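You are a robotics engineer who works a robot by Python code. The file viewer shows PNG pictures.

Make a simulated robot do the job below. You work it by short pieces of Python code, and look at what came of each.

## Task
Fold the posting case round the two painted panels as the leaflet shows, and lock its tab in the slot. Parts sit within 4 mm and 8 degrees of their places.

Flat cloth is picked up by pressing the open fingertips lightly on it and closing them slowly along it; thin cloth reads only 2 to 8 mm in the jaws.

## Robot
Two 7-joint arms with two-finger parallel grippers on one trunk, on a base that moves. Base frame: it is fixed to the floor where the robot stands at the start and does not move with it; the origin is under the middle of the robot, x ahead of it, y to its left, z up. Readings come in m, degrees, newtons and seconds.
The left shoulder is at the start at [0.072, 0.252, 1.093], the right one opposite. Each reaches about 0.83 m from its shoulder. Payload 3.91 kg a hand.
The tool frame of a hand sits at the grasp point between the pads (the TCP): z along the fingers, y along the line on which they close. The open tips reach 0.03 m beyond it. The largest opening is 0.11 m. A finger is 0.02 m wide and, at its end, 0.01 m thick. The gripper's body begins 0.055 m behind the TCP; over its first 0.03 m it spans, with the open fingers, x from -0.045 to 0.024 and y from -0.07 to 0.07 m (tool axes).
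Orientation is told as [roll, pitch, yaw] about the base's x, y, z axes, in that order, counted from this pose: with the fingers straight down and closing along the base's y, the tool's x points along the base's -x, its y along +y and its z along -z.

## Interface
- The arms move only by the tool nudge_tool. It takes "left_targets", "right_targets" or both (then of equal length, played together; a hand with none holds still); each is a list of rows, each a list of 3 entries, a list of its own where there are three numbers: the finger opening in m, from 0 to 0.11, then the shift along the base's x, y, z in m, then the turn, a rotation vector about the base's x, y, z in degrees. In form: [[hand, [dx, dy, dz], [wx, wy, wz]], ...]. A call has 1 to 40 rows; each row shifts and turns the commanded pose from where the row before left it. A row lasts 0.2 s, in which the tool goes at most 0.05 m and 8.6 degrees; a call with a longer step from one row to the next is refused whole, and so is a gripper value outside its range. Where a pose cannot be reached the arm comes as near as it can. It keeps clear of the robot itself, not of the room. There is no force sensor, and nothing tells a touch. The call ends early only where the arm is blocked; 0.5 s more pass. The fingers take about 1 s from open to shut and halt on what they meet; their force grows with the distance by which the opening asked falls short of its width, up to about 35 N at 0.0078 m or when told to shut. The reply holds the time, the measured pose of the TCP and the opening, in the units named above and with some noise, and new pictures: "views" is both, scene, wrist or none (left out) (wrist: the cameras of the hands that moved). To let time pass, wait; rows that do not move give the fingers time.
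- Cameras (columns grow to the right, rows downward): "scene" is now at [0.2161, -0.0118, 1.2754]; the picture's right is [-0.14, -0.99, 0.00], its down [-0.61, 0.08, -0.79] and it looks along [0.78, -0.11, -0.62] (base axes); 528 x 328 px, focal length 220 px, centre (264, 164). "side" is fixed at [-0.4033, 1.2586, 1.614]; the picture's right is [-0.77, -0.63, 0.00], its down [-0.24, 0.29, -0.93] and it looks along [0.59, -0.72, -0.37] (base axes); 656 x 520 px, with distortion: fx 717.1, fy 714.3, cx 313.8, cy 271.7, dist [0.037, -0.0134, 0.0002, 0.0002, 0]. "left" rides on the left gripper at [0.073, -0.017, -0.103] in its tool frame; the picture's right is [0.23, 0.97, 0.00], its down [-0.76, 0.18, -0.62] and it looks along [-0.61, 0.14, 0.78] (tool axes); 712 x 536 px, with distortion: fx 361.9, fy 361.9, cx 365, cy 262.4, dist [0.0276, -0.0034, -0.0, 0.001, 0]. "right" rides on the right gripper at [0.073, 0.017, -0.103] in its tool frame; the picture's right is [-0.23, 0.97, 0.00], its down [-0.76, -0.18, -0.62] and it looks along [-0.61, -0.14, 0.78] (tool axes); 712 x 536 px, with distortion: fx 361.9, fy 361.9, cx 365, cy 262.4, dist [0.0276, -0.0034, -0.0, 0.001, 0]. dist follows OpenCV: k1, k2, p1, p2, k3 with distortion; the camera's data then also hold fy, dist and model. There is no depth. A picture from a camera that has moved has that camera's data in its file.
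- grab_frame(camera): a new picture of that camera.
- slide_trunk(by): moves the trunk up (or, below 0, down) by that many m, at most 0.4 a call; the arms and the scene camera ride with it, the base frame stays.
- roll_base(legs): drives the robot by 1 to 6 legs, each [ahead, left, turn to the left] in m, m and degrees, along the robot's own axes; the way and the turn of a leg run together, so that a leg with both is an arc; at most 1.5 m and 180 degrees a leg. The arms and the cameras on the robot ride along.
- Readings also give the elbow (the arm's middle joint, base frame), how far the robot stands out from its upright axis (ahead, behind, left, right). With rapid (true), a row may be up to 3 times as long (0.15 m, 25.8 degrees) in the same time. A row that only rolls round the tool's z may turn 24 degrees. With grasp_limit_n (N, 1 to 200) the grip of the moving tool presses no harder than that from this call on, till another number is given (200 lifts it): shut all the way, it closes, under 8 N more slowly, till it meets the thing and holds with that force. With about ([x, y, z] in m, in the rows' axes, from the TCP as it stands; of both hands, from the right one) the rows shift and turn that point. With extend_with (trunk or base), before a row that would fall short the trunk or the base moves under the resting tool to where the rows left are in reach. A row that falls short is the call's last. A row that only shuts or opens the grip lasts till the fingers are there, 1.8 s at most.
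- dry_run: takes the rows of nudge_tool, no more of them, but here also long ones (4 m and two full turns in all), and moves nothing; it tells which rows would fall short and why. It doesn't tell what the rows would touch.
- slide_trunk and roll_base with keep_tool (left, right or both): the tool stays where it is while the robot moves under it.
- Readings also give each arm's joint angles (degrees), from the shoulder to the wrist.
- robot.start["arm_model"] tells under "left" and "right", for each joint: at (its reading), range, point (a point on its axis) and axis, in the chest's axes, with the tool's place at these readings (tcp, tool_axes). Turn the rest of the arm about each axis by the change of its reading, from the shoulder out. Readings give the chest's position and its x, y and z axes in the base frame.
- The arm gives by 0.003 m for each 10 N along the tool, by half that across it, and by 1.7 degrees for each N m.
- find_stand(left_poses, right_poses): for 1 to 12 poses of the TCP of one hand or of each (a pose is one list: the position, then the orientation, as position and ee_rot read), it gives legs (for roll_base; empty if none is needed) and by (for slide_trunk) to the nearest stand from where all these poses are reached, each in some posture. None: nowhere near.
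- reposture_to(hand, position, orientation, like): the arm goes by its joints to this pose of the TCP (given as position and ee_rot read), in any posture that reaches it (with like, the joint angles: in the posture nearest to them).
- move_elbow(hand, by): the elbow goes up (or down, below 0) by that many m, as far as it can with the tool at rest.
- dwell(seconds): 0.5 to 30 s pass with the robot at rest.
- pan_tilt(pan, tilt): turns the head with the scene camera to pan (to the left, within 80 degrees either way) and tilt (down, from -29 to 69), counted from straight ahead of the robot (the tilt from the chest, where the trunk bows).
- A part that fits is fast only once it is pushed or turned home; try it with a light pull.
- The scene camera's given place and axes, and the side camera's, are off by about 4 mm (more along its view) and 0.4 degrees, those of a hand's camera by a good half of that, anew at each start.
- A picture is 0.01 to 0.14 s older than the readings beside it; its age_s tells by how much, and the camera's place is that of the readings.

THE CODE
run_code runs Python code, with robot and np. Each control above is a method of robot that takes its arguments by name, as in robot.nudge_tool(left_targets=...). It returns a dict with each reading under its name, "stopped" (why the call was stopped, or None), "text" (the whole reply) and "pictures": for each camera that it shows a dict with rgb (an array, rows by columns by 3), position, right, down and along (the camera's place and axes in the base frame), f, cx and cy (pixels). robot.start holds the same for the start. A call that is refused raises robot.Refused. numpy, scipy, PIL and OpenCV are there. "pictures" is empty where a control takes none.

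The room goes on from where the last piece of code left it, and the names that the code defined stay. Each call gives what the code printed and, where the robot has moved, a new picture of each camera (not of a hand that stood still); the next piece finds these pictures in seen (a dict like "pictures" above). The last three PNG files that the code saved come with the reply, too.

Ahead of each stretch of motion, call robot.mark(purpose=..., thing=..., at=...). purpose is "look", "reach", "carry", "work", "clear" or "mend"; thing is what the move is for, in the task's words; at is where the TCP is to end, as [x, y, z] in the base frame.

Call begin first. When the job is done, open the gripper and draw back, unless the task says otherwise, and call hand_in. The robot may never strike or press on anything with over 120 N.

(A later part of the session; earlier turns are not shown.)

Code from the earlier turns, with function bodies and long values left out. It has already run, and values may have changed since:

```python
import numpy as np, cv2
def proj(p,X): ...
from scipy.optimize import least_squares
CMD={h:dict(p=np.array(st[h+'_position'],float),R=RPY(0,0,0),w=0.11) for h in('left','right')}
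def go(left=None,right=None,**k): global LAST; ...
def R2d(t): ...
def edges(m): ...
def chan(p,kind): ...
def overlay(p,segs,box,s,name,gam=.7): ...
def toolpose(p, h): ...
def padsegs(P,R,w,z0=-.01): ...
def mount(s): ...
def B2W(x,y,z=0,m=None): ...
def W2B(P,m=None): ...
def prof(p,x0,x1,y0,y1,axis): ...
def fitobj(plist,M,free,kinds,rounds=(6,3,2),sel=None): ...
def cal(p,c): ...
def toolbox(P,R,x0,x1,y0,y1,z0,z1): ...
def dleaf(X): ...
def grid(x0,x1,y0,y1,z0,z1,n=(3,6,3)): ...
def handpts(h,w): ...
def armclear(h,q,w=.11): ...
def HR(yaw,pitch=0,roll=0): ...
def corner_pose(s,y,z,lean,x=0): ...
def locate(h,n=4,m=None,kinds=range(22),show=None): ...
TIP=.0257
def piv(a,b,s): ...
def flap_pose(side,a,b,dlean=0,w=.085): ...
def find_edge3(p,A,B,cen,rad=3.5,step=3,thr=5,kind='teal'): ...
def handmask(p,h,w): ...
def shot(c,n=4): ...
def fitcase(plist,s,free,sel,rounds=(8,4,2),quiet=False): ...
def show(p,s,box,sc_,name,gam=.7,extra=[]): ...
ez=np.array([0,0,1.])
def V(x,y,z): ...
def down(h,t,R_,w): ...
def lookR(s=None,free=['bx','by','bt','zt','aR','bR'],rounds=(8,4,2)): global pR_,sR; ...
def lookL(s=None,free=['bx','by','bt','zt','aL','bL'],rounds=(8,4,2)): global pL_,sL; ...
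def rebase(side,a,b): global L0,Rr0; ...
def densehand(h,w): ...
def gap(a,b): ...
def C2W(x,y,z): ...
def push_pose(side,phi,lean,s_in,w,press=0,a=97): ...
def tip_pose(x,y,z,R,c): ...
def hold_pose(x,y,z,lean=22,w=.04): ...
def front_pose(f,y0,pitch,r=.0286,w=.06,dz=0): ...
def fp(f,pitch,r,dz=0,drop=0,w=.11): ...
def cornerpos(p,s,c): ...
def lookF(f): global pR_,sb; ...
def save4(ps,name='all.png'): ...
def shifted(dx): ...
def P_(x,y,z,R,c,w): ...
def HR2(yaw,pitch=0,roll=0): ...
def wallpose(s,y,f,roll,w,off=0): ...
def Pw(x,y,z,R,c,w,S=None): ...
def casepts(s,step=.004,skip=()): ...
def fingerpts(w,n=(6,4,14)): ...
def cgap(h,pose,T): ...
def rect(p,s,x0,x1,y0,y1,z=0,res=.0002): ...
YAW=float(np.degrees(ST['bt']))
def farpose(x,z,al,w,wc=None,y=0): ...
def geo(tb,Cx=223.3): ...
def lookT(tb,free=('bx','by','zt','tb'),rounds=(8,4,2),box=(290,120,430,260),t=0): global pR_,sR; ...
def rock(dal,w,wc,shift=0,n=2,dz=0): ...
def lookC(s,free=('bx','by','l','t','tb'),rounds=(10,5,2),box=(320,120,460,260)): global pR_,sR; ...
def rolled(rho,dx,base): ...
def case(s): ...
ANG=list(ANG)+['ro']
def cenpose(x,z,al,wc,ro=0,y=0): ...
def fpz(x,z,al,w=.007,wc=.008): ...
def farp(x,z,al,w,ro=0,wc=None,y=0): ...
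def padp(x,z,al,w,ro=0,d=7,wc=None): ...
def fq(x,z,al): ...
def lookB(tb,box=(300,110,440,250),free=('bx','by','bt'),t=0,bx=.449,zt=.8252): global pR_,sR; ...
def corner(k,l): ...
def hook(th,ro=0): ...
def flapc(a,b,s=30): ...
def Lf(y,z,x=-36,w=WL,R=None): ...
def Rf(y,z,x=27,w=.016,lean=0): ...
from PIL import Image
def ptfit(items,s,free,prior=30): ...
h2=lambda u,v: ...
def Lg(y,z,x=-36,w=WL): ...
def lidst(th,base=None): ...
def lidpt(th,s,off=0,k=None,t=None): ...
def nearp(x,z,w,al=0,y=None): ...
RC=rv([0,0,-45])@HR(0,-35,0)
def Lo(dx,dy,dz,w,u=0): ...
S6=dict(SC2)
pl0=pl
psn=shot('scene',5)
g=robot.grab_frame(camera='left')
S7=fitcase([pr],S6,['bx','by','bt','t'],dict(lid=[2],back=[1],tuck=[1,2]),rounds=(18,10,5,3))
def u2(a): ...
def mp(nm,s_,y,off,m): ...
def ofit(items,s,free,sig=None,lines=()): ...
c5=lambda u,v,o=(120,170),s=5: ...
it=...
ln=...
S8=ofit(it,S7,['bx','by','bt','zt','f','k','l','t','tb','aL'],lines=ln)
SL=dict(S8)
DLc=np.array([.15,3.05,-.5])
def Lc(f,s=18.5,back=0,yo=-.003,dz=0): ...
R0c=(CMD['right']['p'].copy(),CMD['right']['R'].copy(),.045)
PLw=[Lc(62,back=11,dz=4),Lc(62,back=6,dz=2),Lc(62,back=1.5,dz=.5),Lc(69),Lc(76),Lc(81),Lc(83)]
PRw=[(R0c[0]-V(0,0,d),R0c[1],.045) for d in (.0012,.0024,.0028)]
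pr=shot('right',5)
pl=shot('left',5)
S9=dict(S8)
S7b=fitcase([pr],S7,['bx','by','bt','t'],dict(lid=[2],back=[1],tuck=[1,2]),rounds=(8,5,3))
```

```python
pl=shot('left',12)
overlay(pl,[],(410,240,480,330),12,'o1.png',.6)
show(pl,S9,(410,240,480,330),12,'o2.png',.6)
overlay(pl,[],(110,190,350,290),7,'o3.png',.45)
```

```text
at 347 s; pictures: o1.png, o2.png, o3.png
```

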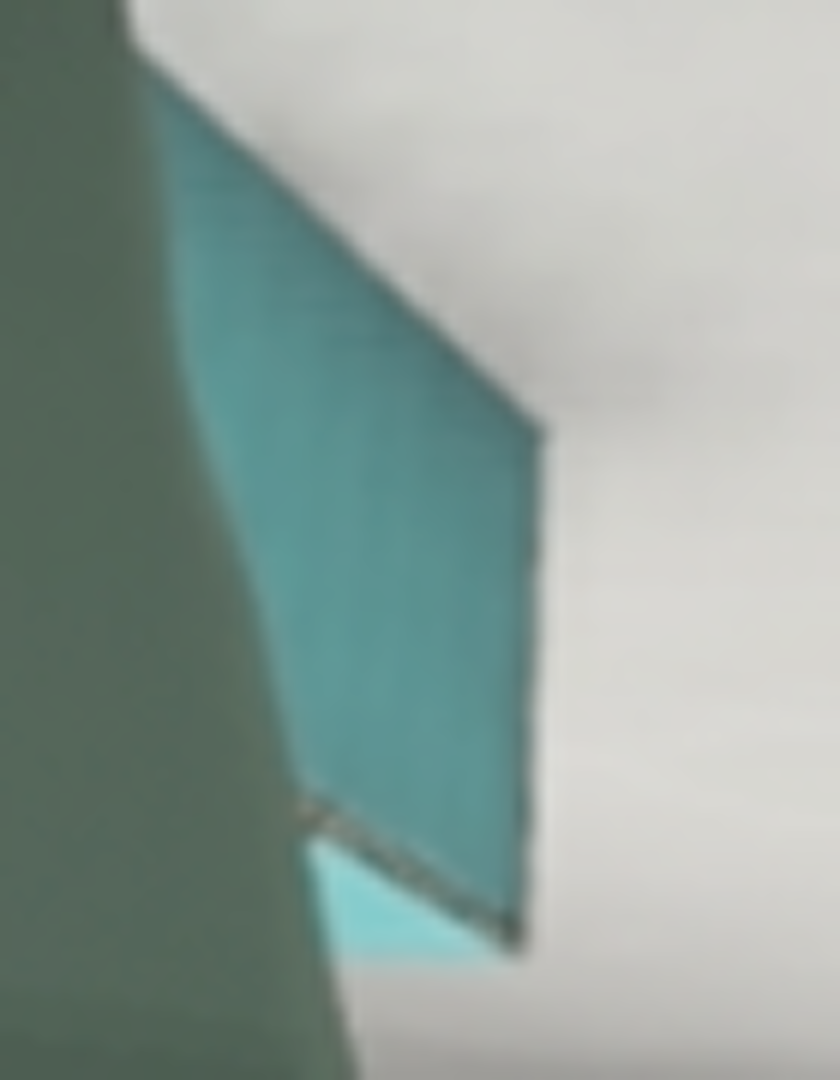

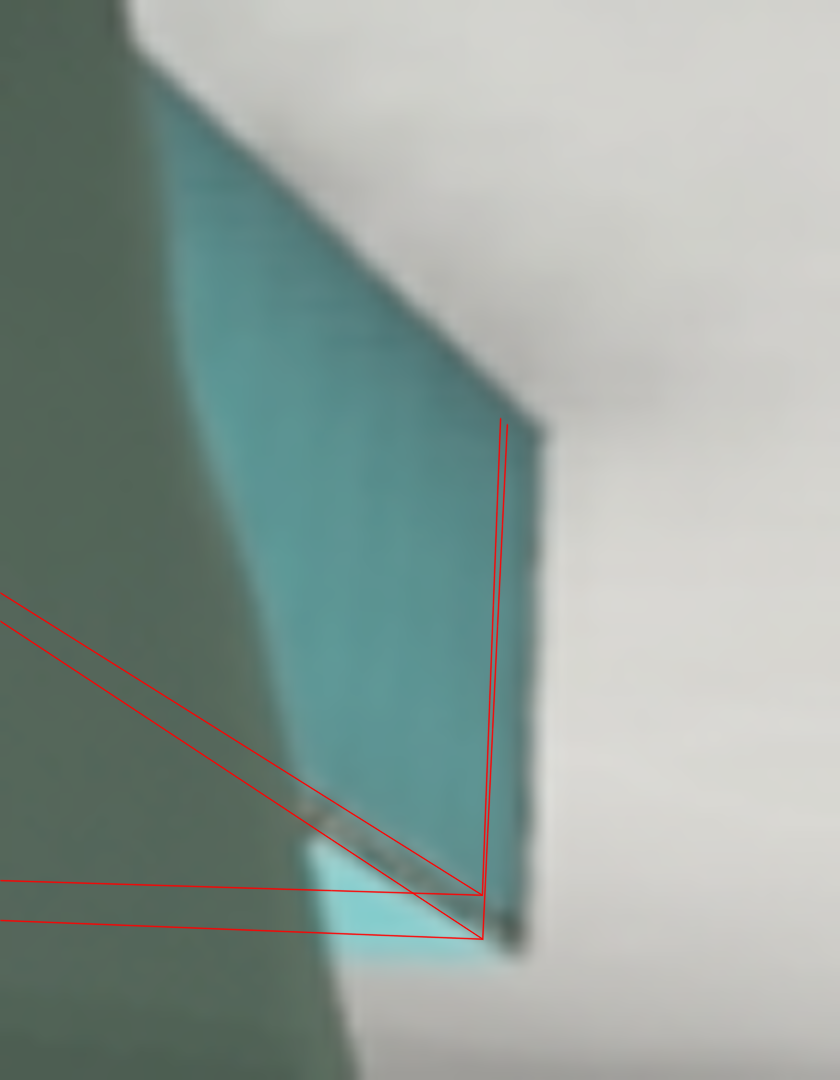

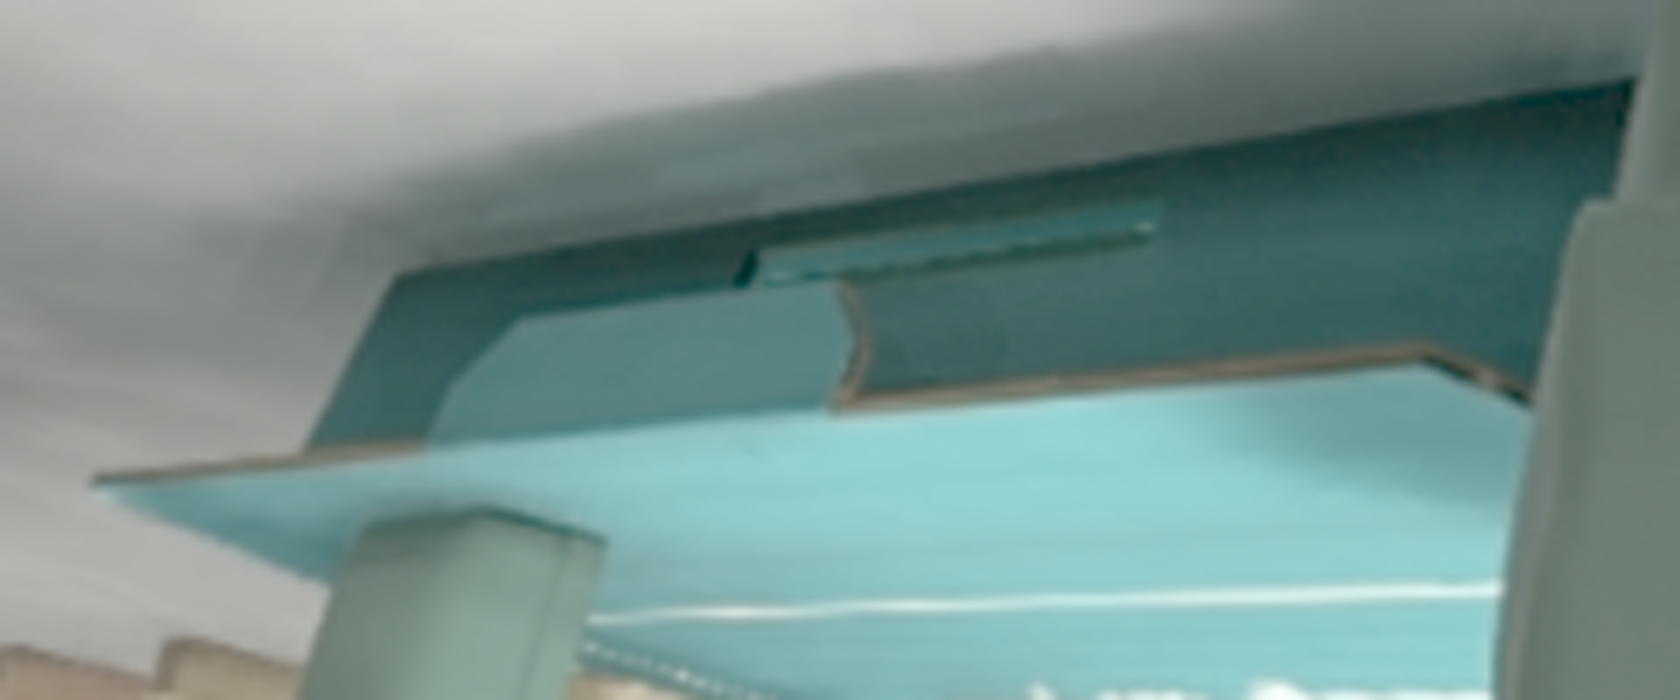

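```python
c7=lambda u,v:c5(u,v,(110,190),7);c12=lambda u,v:c5(u,v,(410,240),12)
it=[(pl,('front',0,-77.6,1.2),c7(397,276)),(pl,('front',3.3,23.8,1.2),c7(1163,200)),(pl,('front',8.7,23.8,1.2),c7(1152,238)),(pl,('front',3.3,-23.8,1.2),c7(747,252)),
    (pl,('tuck',22.7,-69.8,.6),c7(92,483)),(pl,('tuck',22.7,69.8,.6),c7(1424,352)),(pl,('tuck',22.7,22.2,1.2),c7(832,412)),(pl,('tuck',22.7,-22.2,1.2),c7(424,452)),(pl,('tab',10.2,17.2,1.2),c7(836,284)),(pl,('tab',10.2,-17.2,1.2),c7(520,320)),
    (pl,('back',0,77.6,1.2),c12(546,432)),(pl,('lid',0,77.6,1.2),c12(519,955))]
ln=[(pl,('front',0,-77.6,1.2),('front',0,77.6,1.2),c7(1630,79)),(pl,('front',0,-77.6,1.2),('front',28.6,-77.6,1.2),c7(303,450)),
    (pl,('lid',0,77.6,1.2),('lid',119.6,77.6,1.2),c12(310,832)),(pl,('lid',0,-77.6,1.2),('lid',119.6,-77.6,1.2),c5(600,635)),(pl,('lid',0,-77.6,1.2),('lid',0,77.6,1.2),c5(950,720)),(pl,('wallL',0,-57.5,1.2),('wallL',0,57.5,1.2),c12(140,55))]
S9=ofit(it,S9,['bx','by','bt','zt','f','k','l','t','tb'],lines=ln)
print('left far edge',cornerpos(pl,S9,[-.01,-.003,TIP]),'low',cornerpos(pl,S9,[.01,0,TIP]))
print('cmd',W2B(CMD['left']['p']+RC@[-.01,-.003,TIP],S9)*1000)
```

```text
res [-0.1 -0.4  1.1 -2.1 -0.7  1.4  0.6 -0.5 -0.4 -0.2 -1.3  0.5 -0.2  1.2  0.2  0.8  0.5 -1.8  1.2 -0.8 -0.4  0.8 -1.   1.6  0.4  0.  -0.7  0.4 -1.
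  0.6]
{'bx': (528.4, 0.2), 'by': (-69.2, 0.3), 'bt': (-7.7, 0.1), 'zt': (822.9, 0.2), 'f': (80.9, 1.1), 'k': (87.8, 0.6), 'l': (95.2, 0.4), 't': (-14.0, 2.6), 'tb': (116.5, 2.6)}
tuck hinge [-59.6   0.   23.6] tab tip [-79.7   0.   17.9]
left far edge [-63.4  76.   16.2] low [-73.6  89.1   4.7]
cmd [-61.6529  78.0384  16.8146]
at 347 s; pictures: none, as the robot has not moved
```

```python
def rectwall(p,m,y0,y1,s0,s1,res=24,gam=.45,off=1.2,nm='front'):
    ys=np.arange(y0,y1,1/res);ss=np.arange(s1,s0,-1/res)
    O=mp(nm,0,0,off,m);eS=mp(nm,1,0,off,m)-O;eY=mp(nm,0,1,off,m)-O
    X=O+ss[:,None,None]*eS+ys[None,:,None]*eY
    uv=proj(p,X.reshape(-1,3)).reshape(len(ss),len(ys),2).astype(np.float32)
    im=cv2.remap(p['rgb'].astype(np.float32),uv[...,0],uv[...,1],cv2.INTER_CUBIC)
    im=(255*np.clip(im/np.percentile(im,99),0,1)**.8).astype(np.uint8)
    for s_ in range(int(np.ceil(s0)),int(s1)+1):
        v=int((s1-s_)*res);cv2.line(im,(0,v),(14 if s_%5 else 30,v),(255,0,0),1);cv2.line(im,(im.shape[1]-14,v),(im.shape[1],v),(255,0,0),1)
        if s_%2==0: cv2.putText(im,str(s_),(32,v+5),0,.5,(255,255,0),1)
    return im
a=rectwall(pl,S9,-32,32,-3,13);b=rectwall(pl0,S8,-32,32,-3,13)
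Image.fromarray(np.vstack([a,b])).save('o1.png')
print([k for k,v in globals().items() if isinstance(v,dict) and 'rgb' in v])
```

```text
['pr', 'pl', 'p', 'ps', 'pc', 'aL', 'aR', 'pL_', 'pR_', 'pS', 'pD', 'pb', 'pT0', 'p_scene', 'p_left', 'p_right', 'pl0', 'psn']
at 347 s; pictures: o1.png
```

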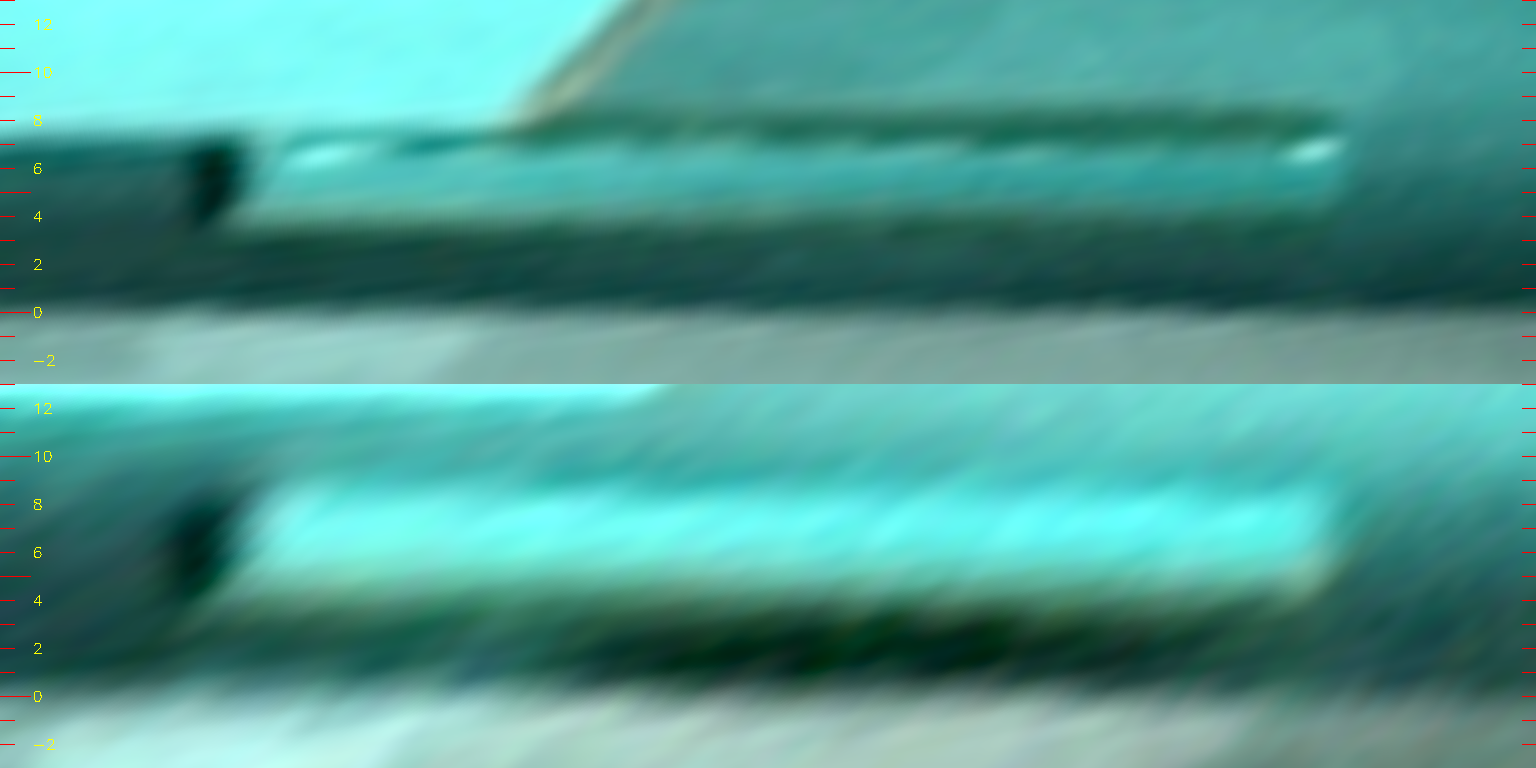

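```python
it2=[i_ for i_ in it if not(i_[1][0]=='front' and i_[1][1]>0)]+[(pl,('front',6,23.8,1.2),proj(pl,[mp('front',6,23.7,1.2,S9)])[0]),(pl,('front',6,-23.8,1.2),proj(pl,[mp('front',6,-24.1,1.2,S9)])[0])]
for kk in (86,88,90,92):
    m=dict(S9);m.update(k=kk,l=180.5-kk,t=0,tb=100)
    m=ofit(it2,m,['bx','by','bt','zt','f','t','tb'],lines=ln)
```

```text
res [-0.  -1.  -0.  -0.1 -1.1  0.7 -0.1  1.3  0.3  0.9  0.5 -1.9  1.2 -0.9 -0.5  0.1 -0.7  1.2  0.3 -0.6  0.5 -0.6  1.2  0.2  0.7  2.7 -0.7  1. ]
{'bx': (528.4, 0.2), 'by': (-69.3, 0.3), 'bt': (-7.7, 0.1), 'zt': (822.5, 0.1), 'f': (81.7, 1.0), 't': (0.9, 0.4), 'tb': (102.3, 1.2)}
tuck hinge [-58.8  -0.   28.9] tab tip [-79.7  -0.   18.3]
res [ 1.  -0.8 -0.7 -0.3 -1.4  0.5 -0.6  1.1 -0.2  0.7  0.5 -1.8  1.2 -0.8 -0.4  0.4 -1.   1.   1.1 -0.6  1.3 -0.6  0.5 -0.1  0.7  2.6 -0.5  1.1]
{'bx': (529.1, 0.2), 'by': (-69.5, 0.3), 'bt': (-7.8, 0.1), 'zt': (822.3, 0.1), 'f': (79.2, 1.0), 't': (0.7, 0.4), 'tb': (104.1, 1.2)}
tuck hinge [-59.8  -0.   28.9] tab tip [-80.4  -0.   18.5]
res [ 2.  -0.6 -1.4 -0.5 -1.7  0.4 -1.   0.9 -0.8  0.5  0.6 -1.6  1.1 -0.8 -0.3  0.6 -1.3  0.8  1.9 -0.5  2.1 -0.7 -0.2 -0.5  0.7  2.5 -0.3  1.1]
{'bx': (529.9, 0.2), 'by': (-69.7, 0.3), 'bt': (-7.9, 0.1), 'zt': (822.2, 0.1), 'f': (76.8, 1.0), 't': (0.4, 0.4), 'tb': (106.0, 1.2)}
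tuck hinge [-60.9   0.   29. ] tab tip [-81.2   0.   18.7]
res [ 3.  -0.5 -2.1 -0.7 -2.   0.2 -1.4  0.8 -1.4  0.3  0.6 -1.5  1.  -0.7 -0.1  0.9 -1.7  0.6  2.8 -0.5  2.9 -0.6 -0.9 -0.8  0.6  2.4 -0.1  1.1]
{'bx': (530.6, 0.2), 'by': (-70.0, 0.3), 'bt': (-7.9, 0.1), 'zt': (822.1, 0.1), 'f': (74.6, 0.9), 't': (0.0, 0.4), 'tb': (108.0, 1.2)}
tuck hinge [-61.9   0.   28.9] tab tip [-82.   -0.   18.9]
at 347 s; pictures: none, as the robot has not moved
```

```python
m=dict(S9);m.update(k=86,l=94.5,t=0,tb=100)
import io,contextlib
with contextlib.redirect_stdout(io.StringIO()): S9=ofit(it2,m,['bx','by','bt','zt','f','t','tb'],lines=ln)
cR=dict(CMD['right']);FE=cR['p']+cR['R']@[0,.0225,TIP]      # commanded place of the far pad edge
hx=np.r_[R2d(np.radians(YAW))@[1,0],0]
def rockp(al,w,dx=0,dz=0,wc=None):
    R=HR(270,-al,0);return (FE+hx*dx/1e3+V(0,0,dz/1e3)-R@[0,w/2e3,TIP],R,(w if wc is None else wc)/1e3)
cx=np.r_[R2d(S9['bt'])@[1,0],0];cL=dict(CMD['left'])
PL2=[(cL['p']+cx*d/1e3,RC,0.) for d in (.5,1.3,2.1,2.7)]
PR2=[rockp(-.6,51,0,0,45),rockp(-.6,51,-.7,0),rockp(-.3,51,-1.5,0),rockp(0,51,-2,0)]
robot.mark(purpose='work',thing='front wall of the posting case',at=[float(a) for a in PL2[-1][0]])
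r=go(PL2,PR2)
pr=shot('right',5);pl=shot('left',10)
S7c=fitcase([pr],S7b,['bx','by','bt','t'],dict(lid=[2],back=[1],tuck=[1,2]),rounds=(8,5,3))
w_=r['right_width']/2
print('near',cornerpos(pr,S7c,[0,-w_,TIP]),'far',cornerpos(pr,S7c,[0,w_,TIP]),'hinge',(W2B(mp('lid',119.6,0,0,S7c),S7c)*1000).round(1))
overlay(pl,[],(410,240,480,330),12,'o1.png',.6);overlay(pl,[],(110,190,350,320),7,'o2.png',.45)
```

```text
left [0.4666, 0.032, 0.8554] [-0.3, -35.0, -49.2] w 0.0 err mm [-1.1 -3.4  0.4] deg [-0.2  0.2 -0. ] elbow [0.476, 0.3616, 1.1789] q [139.1, 20.2, -125.6, 132.6, -139.1, 49.3, -88.3]
right [0.4804, -0.0968, 0.8799] [0.6, -0.3, -94.8] w 0.0515 err mm [-0.2 -0.5  3.5] deg [-0.3 -0.6 -0.5] elbow [0.3854, -0.3857, 1.0859] q [119.5, 33.6, -93.3, 116.9, -92.8, 87.2, -7.6]
t 348.0 stopped None out [0.489, 0.305, 0.42, 0.473] chest [0.1169, 0.0526, 1.1025]
n [276] rms 0.23 {'bx': 533.0, 'by': -69.3, 'bt': -8.9, 't': 9.8}
near [-72.3 -36.3  27.6] far [-21.  -32.5  28.2] hinge [-61.9   0.   29.4]
at 348 s; pictures: scene, right, left, side, o1.png, o2.png
```

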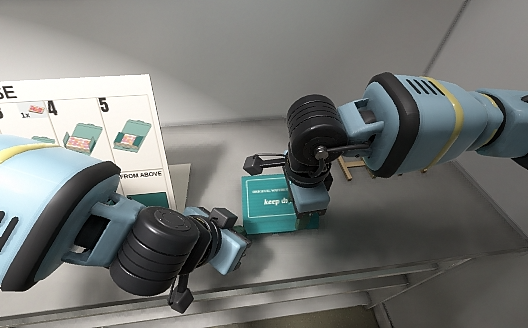

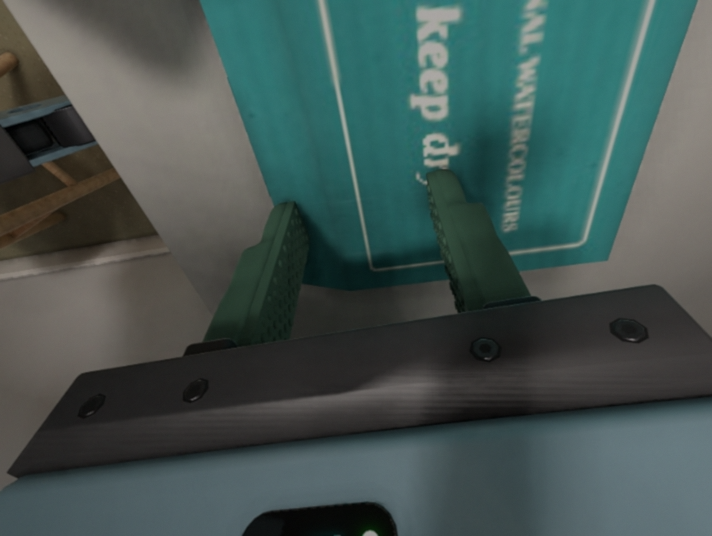

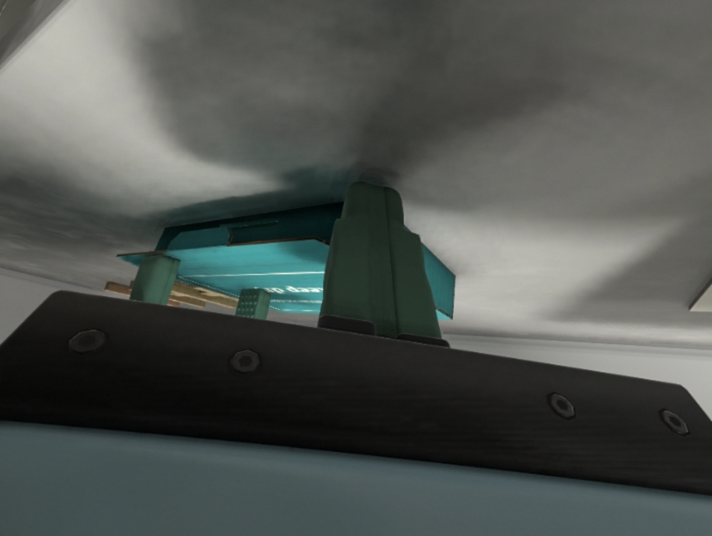

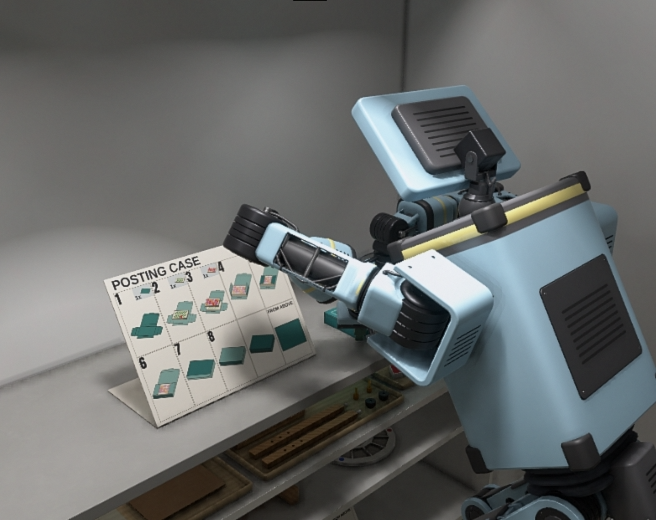

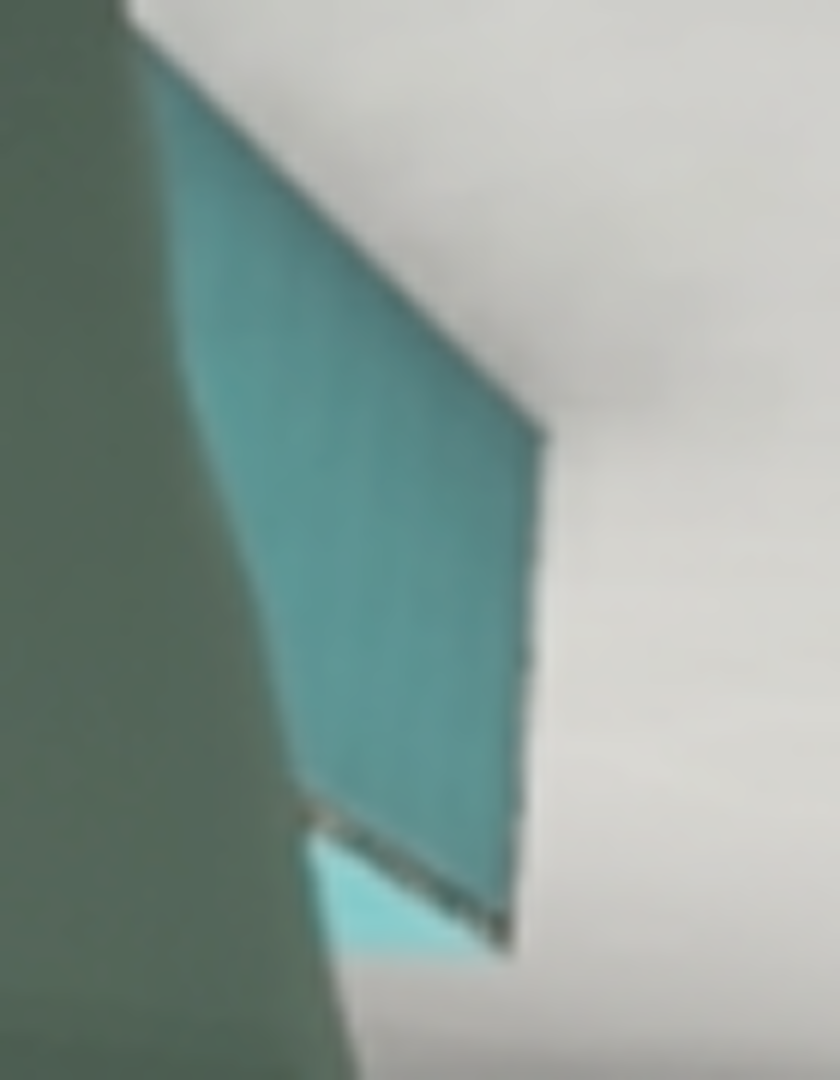

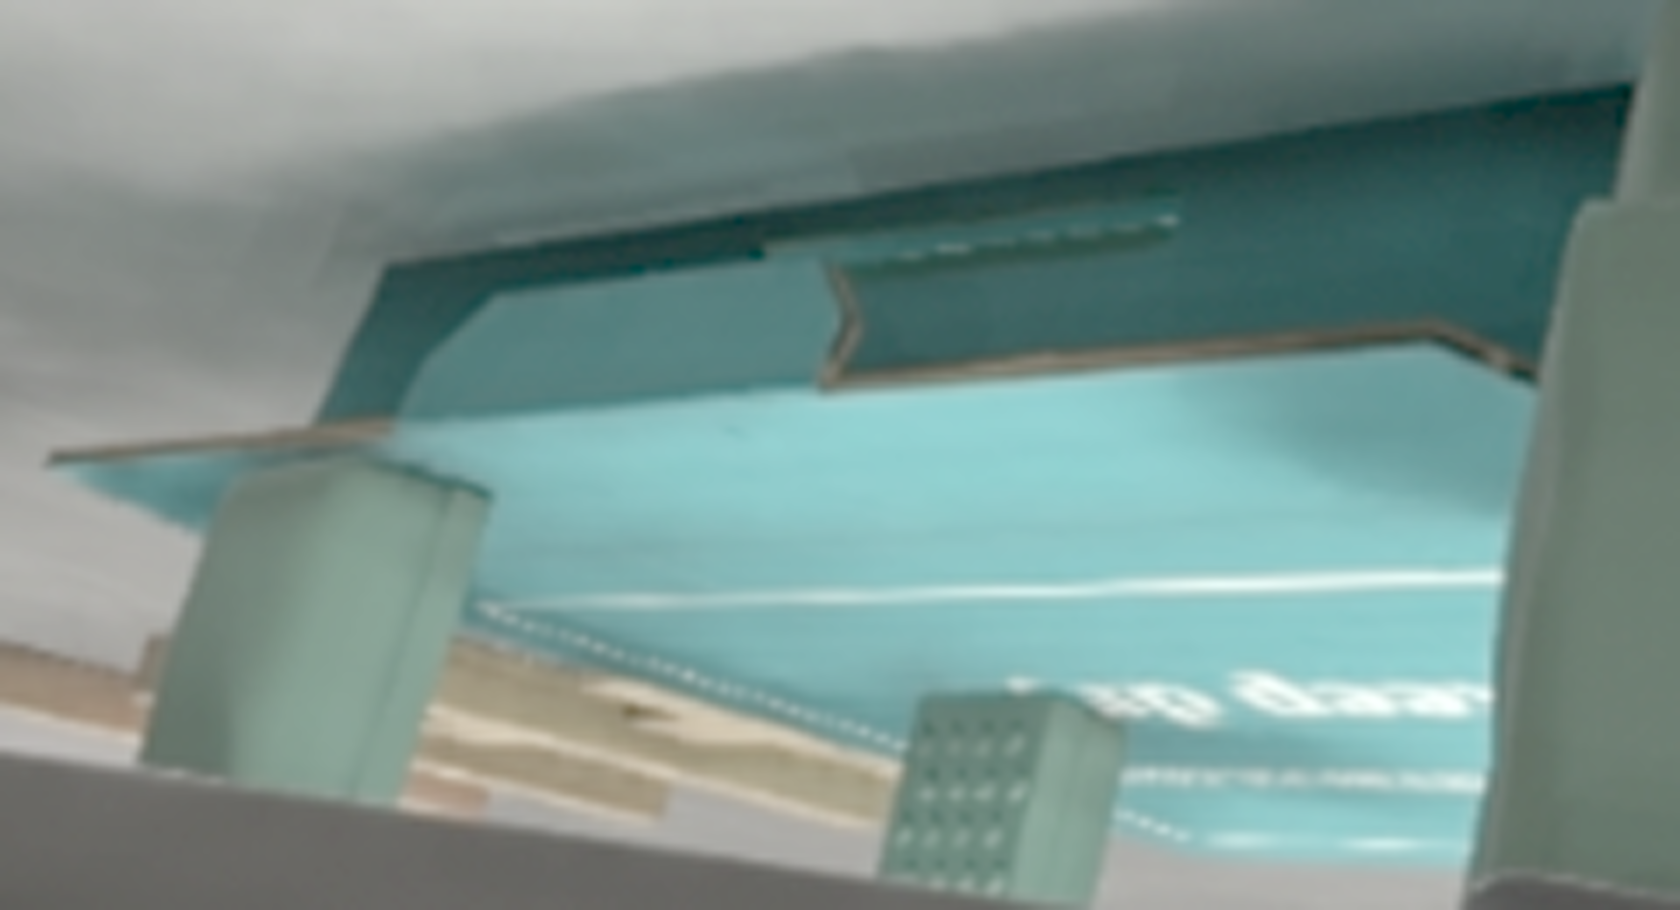

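```python
it=[(pl,('front',0,-77.6,1.2),c7(385,268)),(pl,('front',6,23.8,1.2),c7(1180,216)),
    (pl,('tuck',22.7,-69.8,.6),c7(47,460)),(pl,('tuck',22.7,69.8,.6),c7(1437,330)),(pl,('tuck',22.7,22.2,1.2),c7(820,390)),(pl,('tuck',22.7,-22.2,1.2),c7(390,430)),(pl,('tab',10.2,17.2,1.2),c7(820,264)),(pl,('tab',10.2,-17.2,1.2),c7(495,296)),
    (pl,('back',0,77.6,1.2),c12(549,436)),(pl,('lid',0,77.6,1.2),c12(510,952))]
ln=[(pl,('front',0,-77.6,1.2),('front',0,77.6,1.2),c7(1630,85)),(pl,('front',0,-77.6,1.2),('front',28.6,-77.6,1.2),c7(313,425)),
    (pl,('lid',0,77.6,1.2),('lid',119.6,77.6,1.2),c12(310,830)),(pl,('lid',0,-77.6,1.2),('lid',119.6,-77.6,1.2),c7(890,752)),(pl,('lid',0,-77.6,1.2),('lid',0,77.6,1.2),c7(1400,866)),(pl,('wallL',0,-57.5,1.2),('wallL',0,57.5,1.2),c12(135,28))]
for kk in (86,88,90,92):
    m=dict(S9);m.update(k=kk,l=180.5-kk,t=3,tb=100)
    m=ofit(it,m,['bx','by','bt','zt','f','t','tb'],lines=ln);globals()['M%d'%kk]=m
    print('left far edge',cornerpos(pl,m,[-.01,-.003,TIP]))
```

```text
res [-2.9 -1.5 -2.  -0.6  1.1  0.4 -0.7  1.2  0.5  1.8  1.8  1.3  0.9 -2.6  1.2 -1.  -0.8 -0.1  0.1  2.   2.9  1.   0.9  2.  -1.   0.8]
{'bx': (528.2, 0.2), 'by': (-69.4, 0.3), 'bt': (-8.6, 0.1), 'zt': (822.8, 0.1), 'f': (93.2, 1.2), 't': (2.7, 0.4), 'tb': (98.0, 1.2)}
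tuck hinge [-58.8   0.   28.9] tab tip [-80.1  -0.   17.5]
left far edge [-61.3  73.7  15.9]
res [-1.7 -1.4 -1.2 -0.6  0.6  0.3 -0.9  1.1  0.2  1.6  1.4  1.2  1.  -2.5  1.1 -1.  -0.6  0.1 -0.2  1.8  2.3  0.7  0.9  1.9 -0.8  0.9]
{'bx': (529.0, 0.2), 'by': (-69.6, 0.3), 'bt': (-8.7, 0.1), 'zt': (822.6, 0.1), 'f': (90.0, 1.1), 't': (2.4, 0.4), 'tb': (99.6, 1.2)}
tuck hinge [-59.8  -0.   28.9] tab tip [-80.9  -0.   17.7]
left far edge [-62.3  73.7  16.1]
res [-0.5 -1.3 -0.4 -0.5 -0.   0.1 -1.1  1.  -0.2  1.5  0.9  1.   1.  -2.4  1.1 -0.9 -0.4  0.4 -0.5  1.5  1.6  0.4  0.8  1.7 -0.6  1. ]
{'bx': (529.8, 0.2), 'by': (-69.9, 0.3), 'bt': (-8.7, 0.1), 'zt': (822.5, 0.1), 'f': (86.9, 1.1), 't': (2.0, 0.4), 'tb': (101.3, 1.2)}
tuck hinge [-60.9   0.   29. ] tab tip [-81.7   0.   17.9]
left far edge [-63.2  73.7  16.2]
res [ 0.6 -1.1  0.5 -0.5 -0.6 -0.1 -1.3  0.8 -0.5  1.3  0.4  0.9  1.1 -2.3  1.1 -0.9 -0.3  0.6 -0.8  1.2  0.9  0.2  0.7  1.5 -0.3  1.1]
{'bx': (530.6, 0.2), 'by': (-70.1, 0.3), 'bt': (-8.8, 0.1), 'zt': (822.3, 0.1), 'f': (84.0, 1.1), 't': (1.6, 0.4), 'tb': (103.0, 1.2)}
tuck hinge [-61.9  -0.   28.9] tab tip [-82.5   0.   18.1]
left far edge [-64.1  73.7  16.4]
at 348 s; pictures: none, as the robot has not moved
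```

```python
cL=dict(CMD['left']);ty=RC[:,1];nh=np.cross(ty,ez)
print(ty.round(2),nh.round(2))
PL3=[(cL['p']+ty*d/1e3+nh*.0003*d/5.5,RC,0.) for d in (2.5,5,5.5)]
PR3=[rockp(al,51,-2-dx,-dz) for al,dx,dz in((.8,0,.2),(3,0,.6),(6,.1,1.1),(9,.2,1.6),(12,.3,1.9),(14,.4,2.1),(14.5,.4,2.1))]
print([round(gap(PL3[-1],b_)*1000) for b_ in PR3],[round(gap(PL3[-1],rockp(a_,51,-2,-2))*1000) for a_ in(18,22,26)])
robot.mark(purpose='work',thing='tuck flap of the posting case',at=[float(a) for a in PR3[-1][0]])
r=go(PL3,PR3)
pr=shot('right',5);pl=shot('left',10)
overlay(pl,[],(110,170,470,330),4.5,'o1.png',.45);overlay(pr,[],(120,0,620,330),3,'o2.png',.6)
```

```text
[0.76 0.65 0.  ] [ 0.65 -0.76  0.  ]
[47, 43, 38, 33, 28, 25, 24] [20, 18, 18]
left [0.471, 0.036, 0.8542] [-0.4, -35.2, -49.2] w 0.0 err mm [-1.1 -2.7 -0.8] deg [-0.4  0.1 -0.1] elbow [0.4709, 0.3614, 1.1806] q [138.8, 21.0, -126.2, 132.1, -139.7, 48.4, -89.0]
right [0.4727, -0.095, 0.8725] [14.8, -0.4, -94.5] w 0.0516 err mm [-1.9  0.9  5.4] deg [-0.4 -0.3 -0.2] elbow [0.3798, -0.3933, 1.0902] q [119.5, 34.7, -97.1, 127.1, -109.7, 85.4, 2.9]
t 349.5 stopped None out [0.469, 0.304, 0.423, 0.482] chest [0.1149, 0.0518, 1.1056]
at 349 s; pictures: scene, right, left, side, o1.png, o2.png
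```

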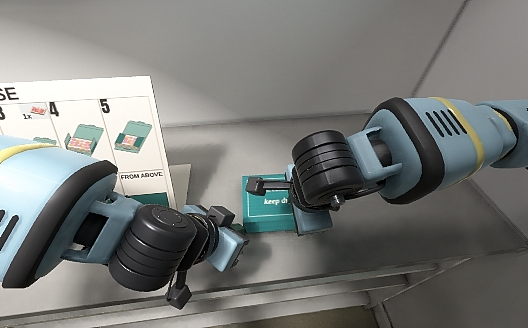

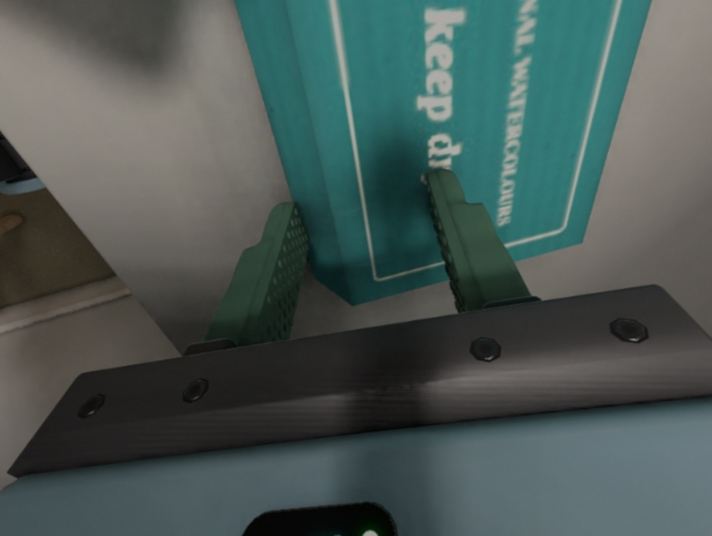

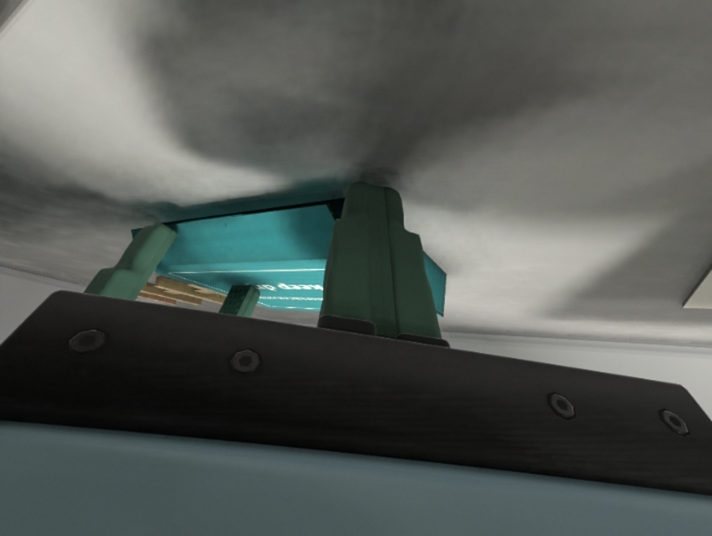

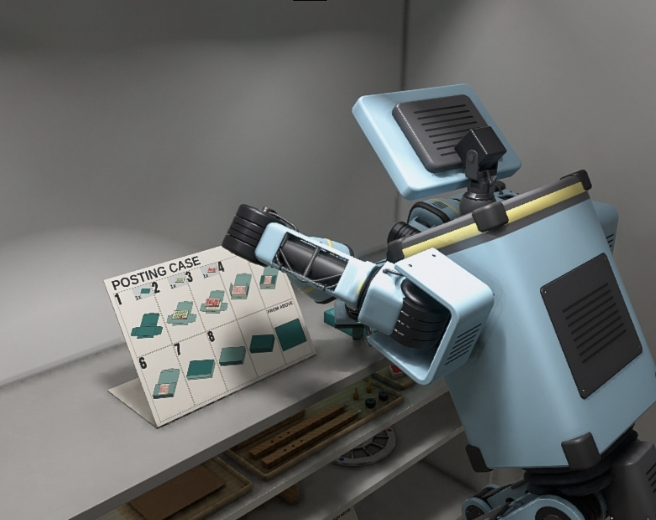

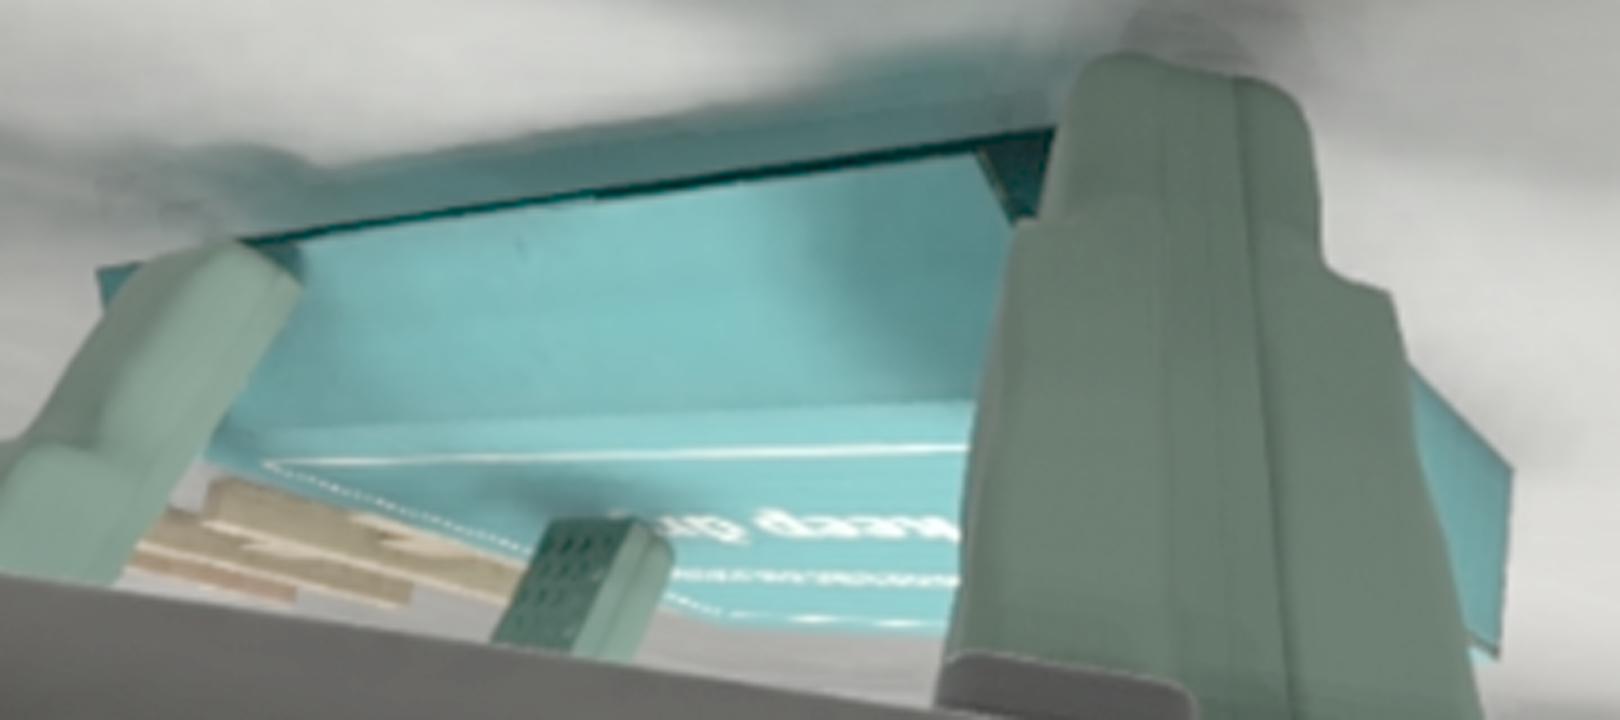

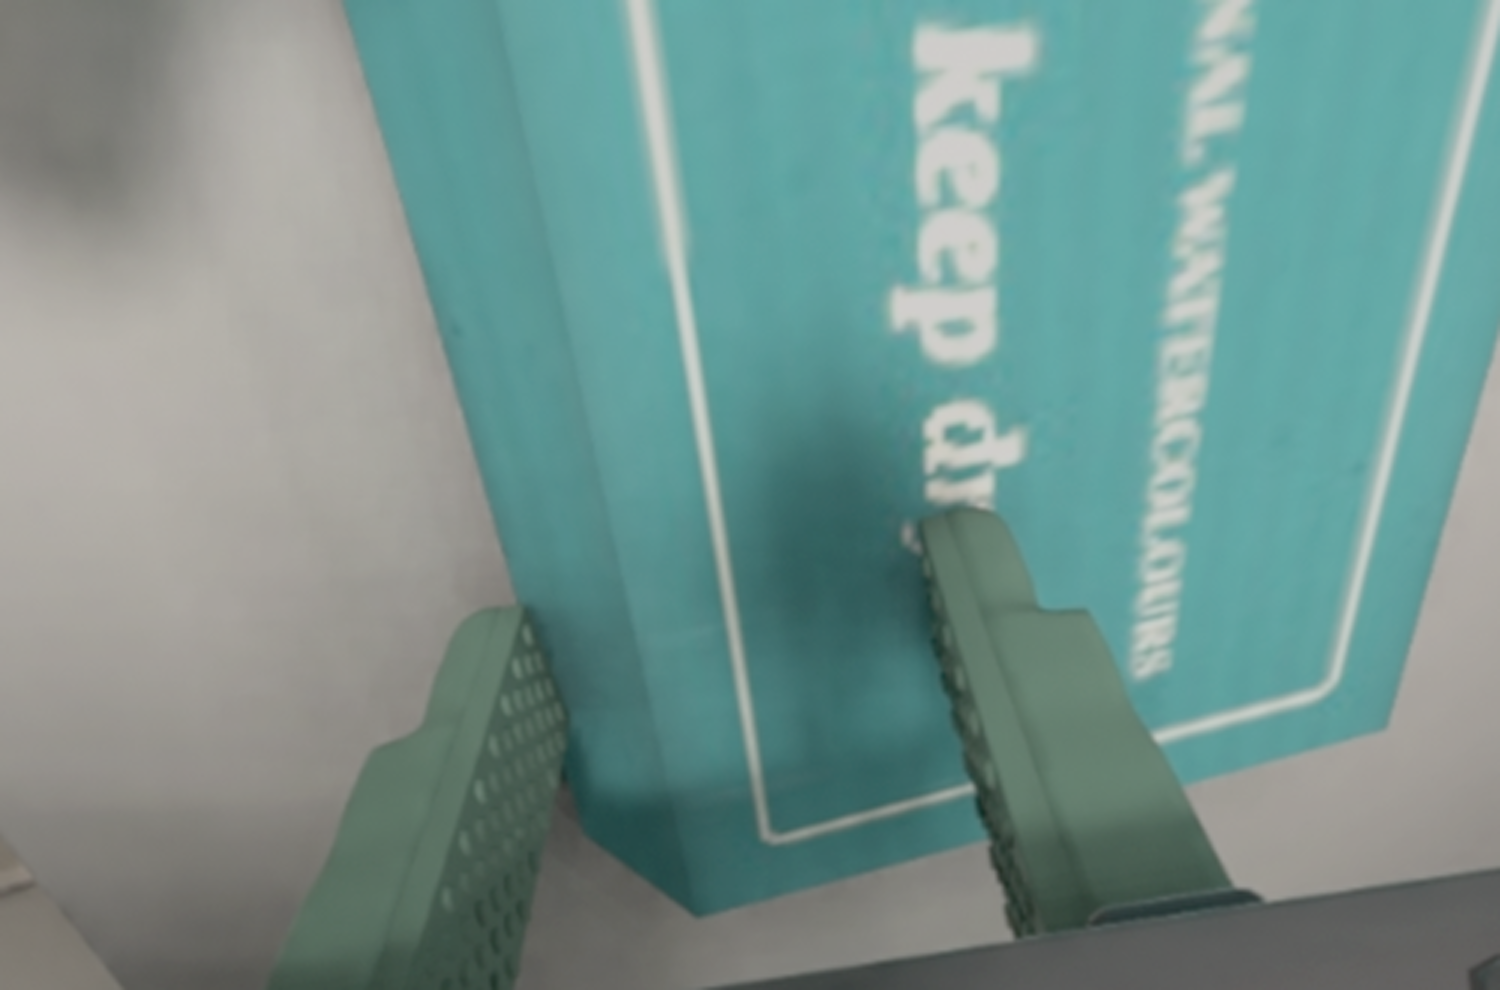

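```python
c45=lambda u,v:c5(u,v,(110,170),4.5);c3=lambda u,v:c5(u,v,(120,0),3)
it=[(pl,('tuck',22.7,-69.8,1.2),c45(96,269)),(pl,('tuck',22.7,69.8,1.2),c45(975,153)),(pl,('tuck',22.7,22.2,1.2),c45(594,199)),(pl,('back',0,77.6,1.2),c45(1514,468)),(pl,('lid',0,77.6,1.2),c45(1499,659))]
ln=[(pl,('front',0,-77.6,1.2),('front',0,77.6,1.2),c45(1055,127)),(pl,('front',0,-77.6,1.2),('front',0,77.6,1.2),c45(250,240)),
    (pl,('lid',119.6,-77.6,1.2),('lid',119.6,77.6,1.2),c45(970,400)),(pl,('lid',119.6,-77.6,1.2),('lid',119.6,77.6,1.2),c45(300,430)),
    (pl,('lid',0,-77.6,1.2),('lid',119.6,-77.6,1.2),c45(520,562)),(pl,('lid',0,-77.6,1.2),('lid',119.6,-77.6,1.2),c45(210,463)),(pl,('lid',0,-77.6,1.2),('lid',0,77.6,1.2),c45(900,634)),(pl,('wallL',0,-57.5,1.2),('wallL',0,57.5,1.2),c45(1412,368))]
m=dict(M90);m.update(t=50,k=91,l=89.5)
SA=ofit(it,m,['bx','by','bt','zt','k','l','t'],lines=ln,sig=dict(k=2,l=2))
print('left far edge',cornerpos(pl,SA,[-.01,-.003,TIP]))
itr=[(pr,('lid',119.6,-77.6,1.2),c3(698,917)),(pr,('lid',0,-77.6,1.2),c3(1388,728)),(pr,('tuck',22.7,-69.8,1.2),c3(585,833))]
lnr=[(pr,('tuck',22.7,-69.8,1.2),('tuck',22.7,69.8,1.2),c3(343,5)),(pr,('tuck',22.7,-69.8,1.2),('tuck',22.7,69.8,1.2),c3(512,585)),(pr,('lid',119.6,-77.6,1.2),('lid',119.6,77.6,1.2),c3(498,5)),(pr,('lid',119.6,-77.6,1.2),('lid',119.6,77.6,1.2),c3(620,600)),(pr,('lid',0,-77.6,1.2),('lid',0,77.6,1.2),c3(1497,340))]
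m=dict(S7c);m.update(t=50,k=91,l=89.5)
SB=ofit(itr,m,['bx','by','bt','zt','t'],lines=lnr)
w_=r['right_width']/2
print('near',cornerpos(pr,SB,[0,-w_,TIP]),cornerpos(pr,SB,[-.01,-w_,TIP]),'far',cornerpos(pr,SB,[0,w_,TIP]))
for s_ in(10,15,20,22.7): print(s_,(W2B(mp('tuck',s_,0,1.2,SB),SB)*1000).round(1))
```

```text
res [ 0.1 -0.4 -0.7 -0.3  0.5  0.6 -0.1  0.6 -0.8  0.9  0.   0.5 -0.3  0.  -0.3 -0.4 -0.4  1.3]
{'bx': (533.8, 0.4), 'by': (-70.7, 0.3), 'bt': (-9.9, 0.1), 'zt': (821.4, 0.2), 'k': (92.2, 0.8), 'l': (88.3, 0.9), 't': (50.7, 1.1)}
tuck hinge [-62.1   0.   28.8] tab tip [-67.5   0.    5.9]
left far edge [-64.3  77.7  17.8]
res [-0.3  0.6 -0.5  0.2 -0.5 -0.8  0.1  0.   1.  -2.1 -0.3]
{'bx': (533.2, 0.1), 'by': (-71.9, 0.2), 'bt': (-9.8, 0.1), 'zt': (823.7, 0.2), 't': (55.6, 0.5)}
tuck hinge [-61.4  -0.   29. ] tab tip [-65.1   0.    5.3]
near [-72.1 -35.   16.9] [-71.2 -45.   17. ] far [-22.4 -30.4  30.2]
10 [-68.    0.   21.3]
15 [-70.8   0.   17.2]
20 [-73.6  -0.   13. ]
22.7 [-75.1   0.   10.8]
at 349 s; pictures: none, as the robot has not moved
```

```python
cL=dict(CMD['left'])
PL4=[(cL['p']-nh*d/1e3-ty*e_/1e3+V(0,0,z_/1e3),RC,0.) for d,e_,z_ in((5,0,.3),(13,0,1),(20,0,2),(23,0,2.5),(23,0,2.5))]
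PR4=[rockp(15.2,51,-2.4,-2.1),rockp(17,50.5,-2.4,-2.1,51),rockp(19,48.3,-2.4,-2.1,51),rockp(20.3,47.5,-2.4,-2.1),rockp(20.5,47.5,-2.4,-2.1)]
robot.mark(purpose='work',thing='tab of the posting case',at=[float(a) for a in PR4[-1][0]])
r=go(PL4,PR4)
pr=shot('right',5);pl=shot('left',10)
overlay(pl,[],(110,170,470,330),4.5,'o1.png',.45);overlay(pr,[],(120,0,620,330),3,'o2.png',.6)
```

```text
left [0.4563, 0.0538, 0.8578] [-0.4, -35.2, -49.2] w 0.0 err mm [-0.8 -2.4  0.3] deg [-0.4  0.1 -0.1] elbow [0.4707, 0.3858, 1.174] q [137.8, 24.5, -125.9, 136.5, -141.6, 51.2, -89.1]
right [0.4738, -0.0947, 0.8687] [21.0, -0.2, -94.6] w 0.0484 err mm [-0.6  1.2  4.4] deg [-0.2 -0.5 -0.3] elbow [0.3794, -0.3929, 1.0852] q [118.8, 34.8, -98.9, 130.5, -117.9, 85.8, 7.1]
t 350.8 stopped None out [0.469, 0.304, 0.443, 0.484] chest [0.114, 0.0521, 1.1072]
at 351 s; pictures: scene, right, left, side, o1.png, o2.png
```

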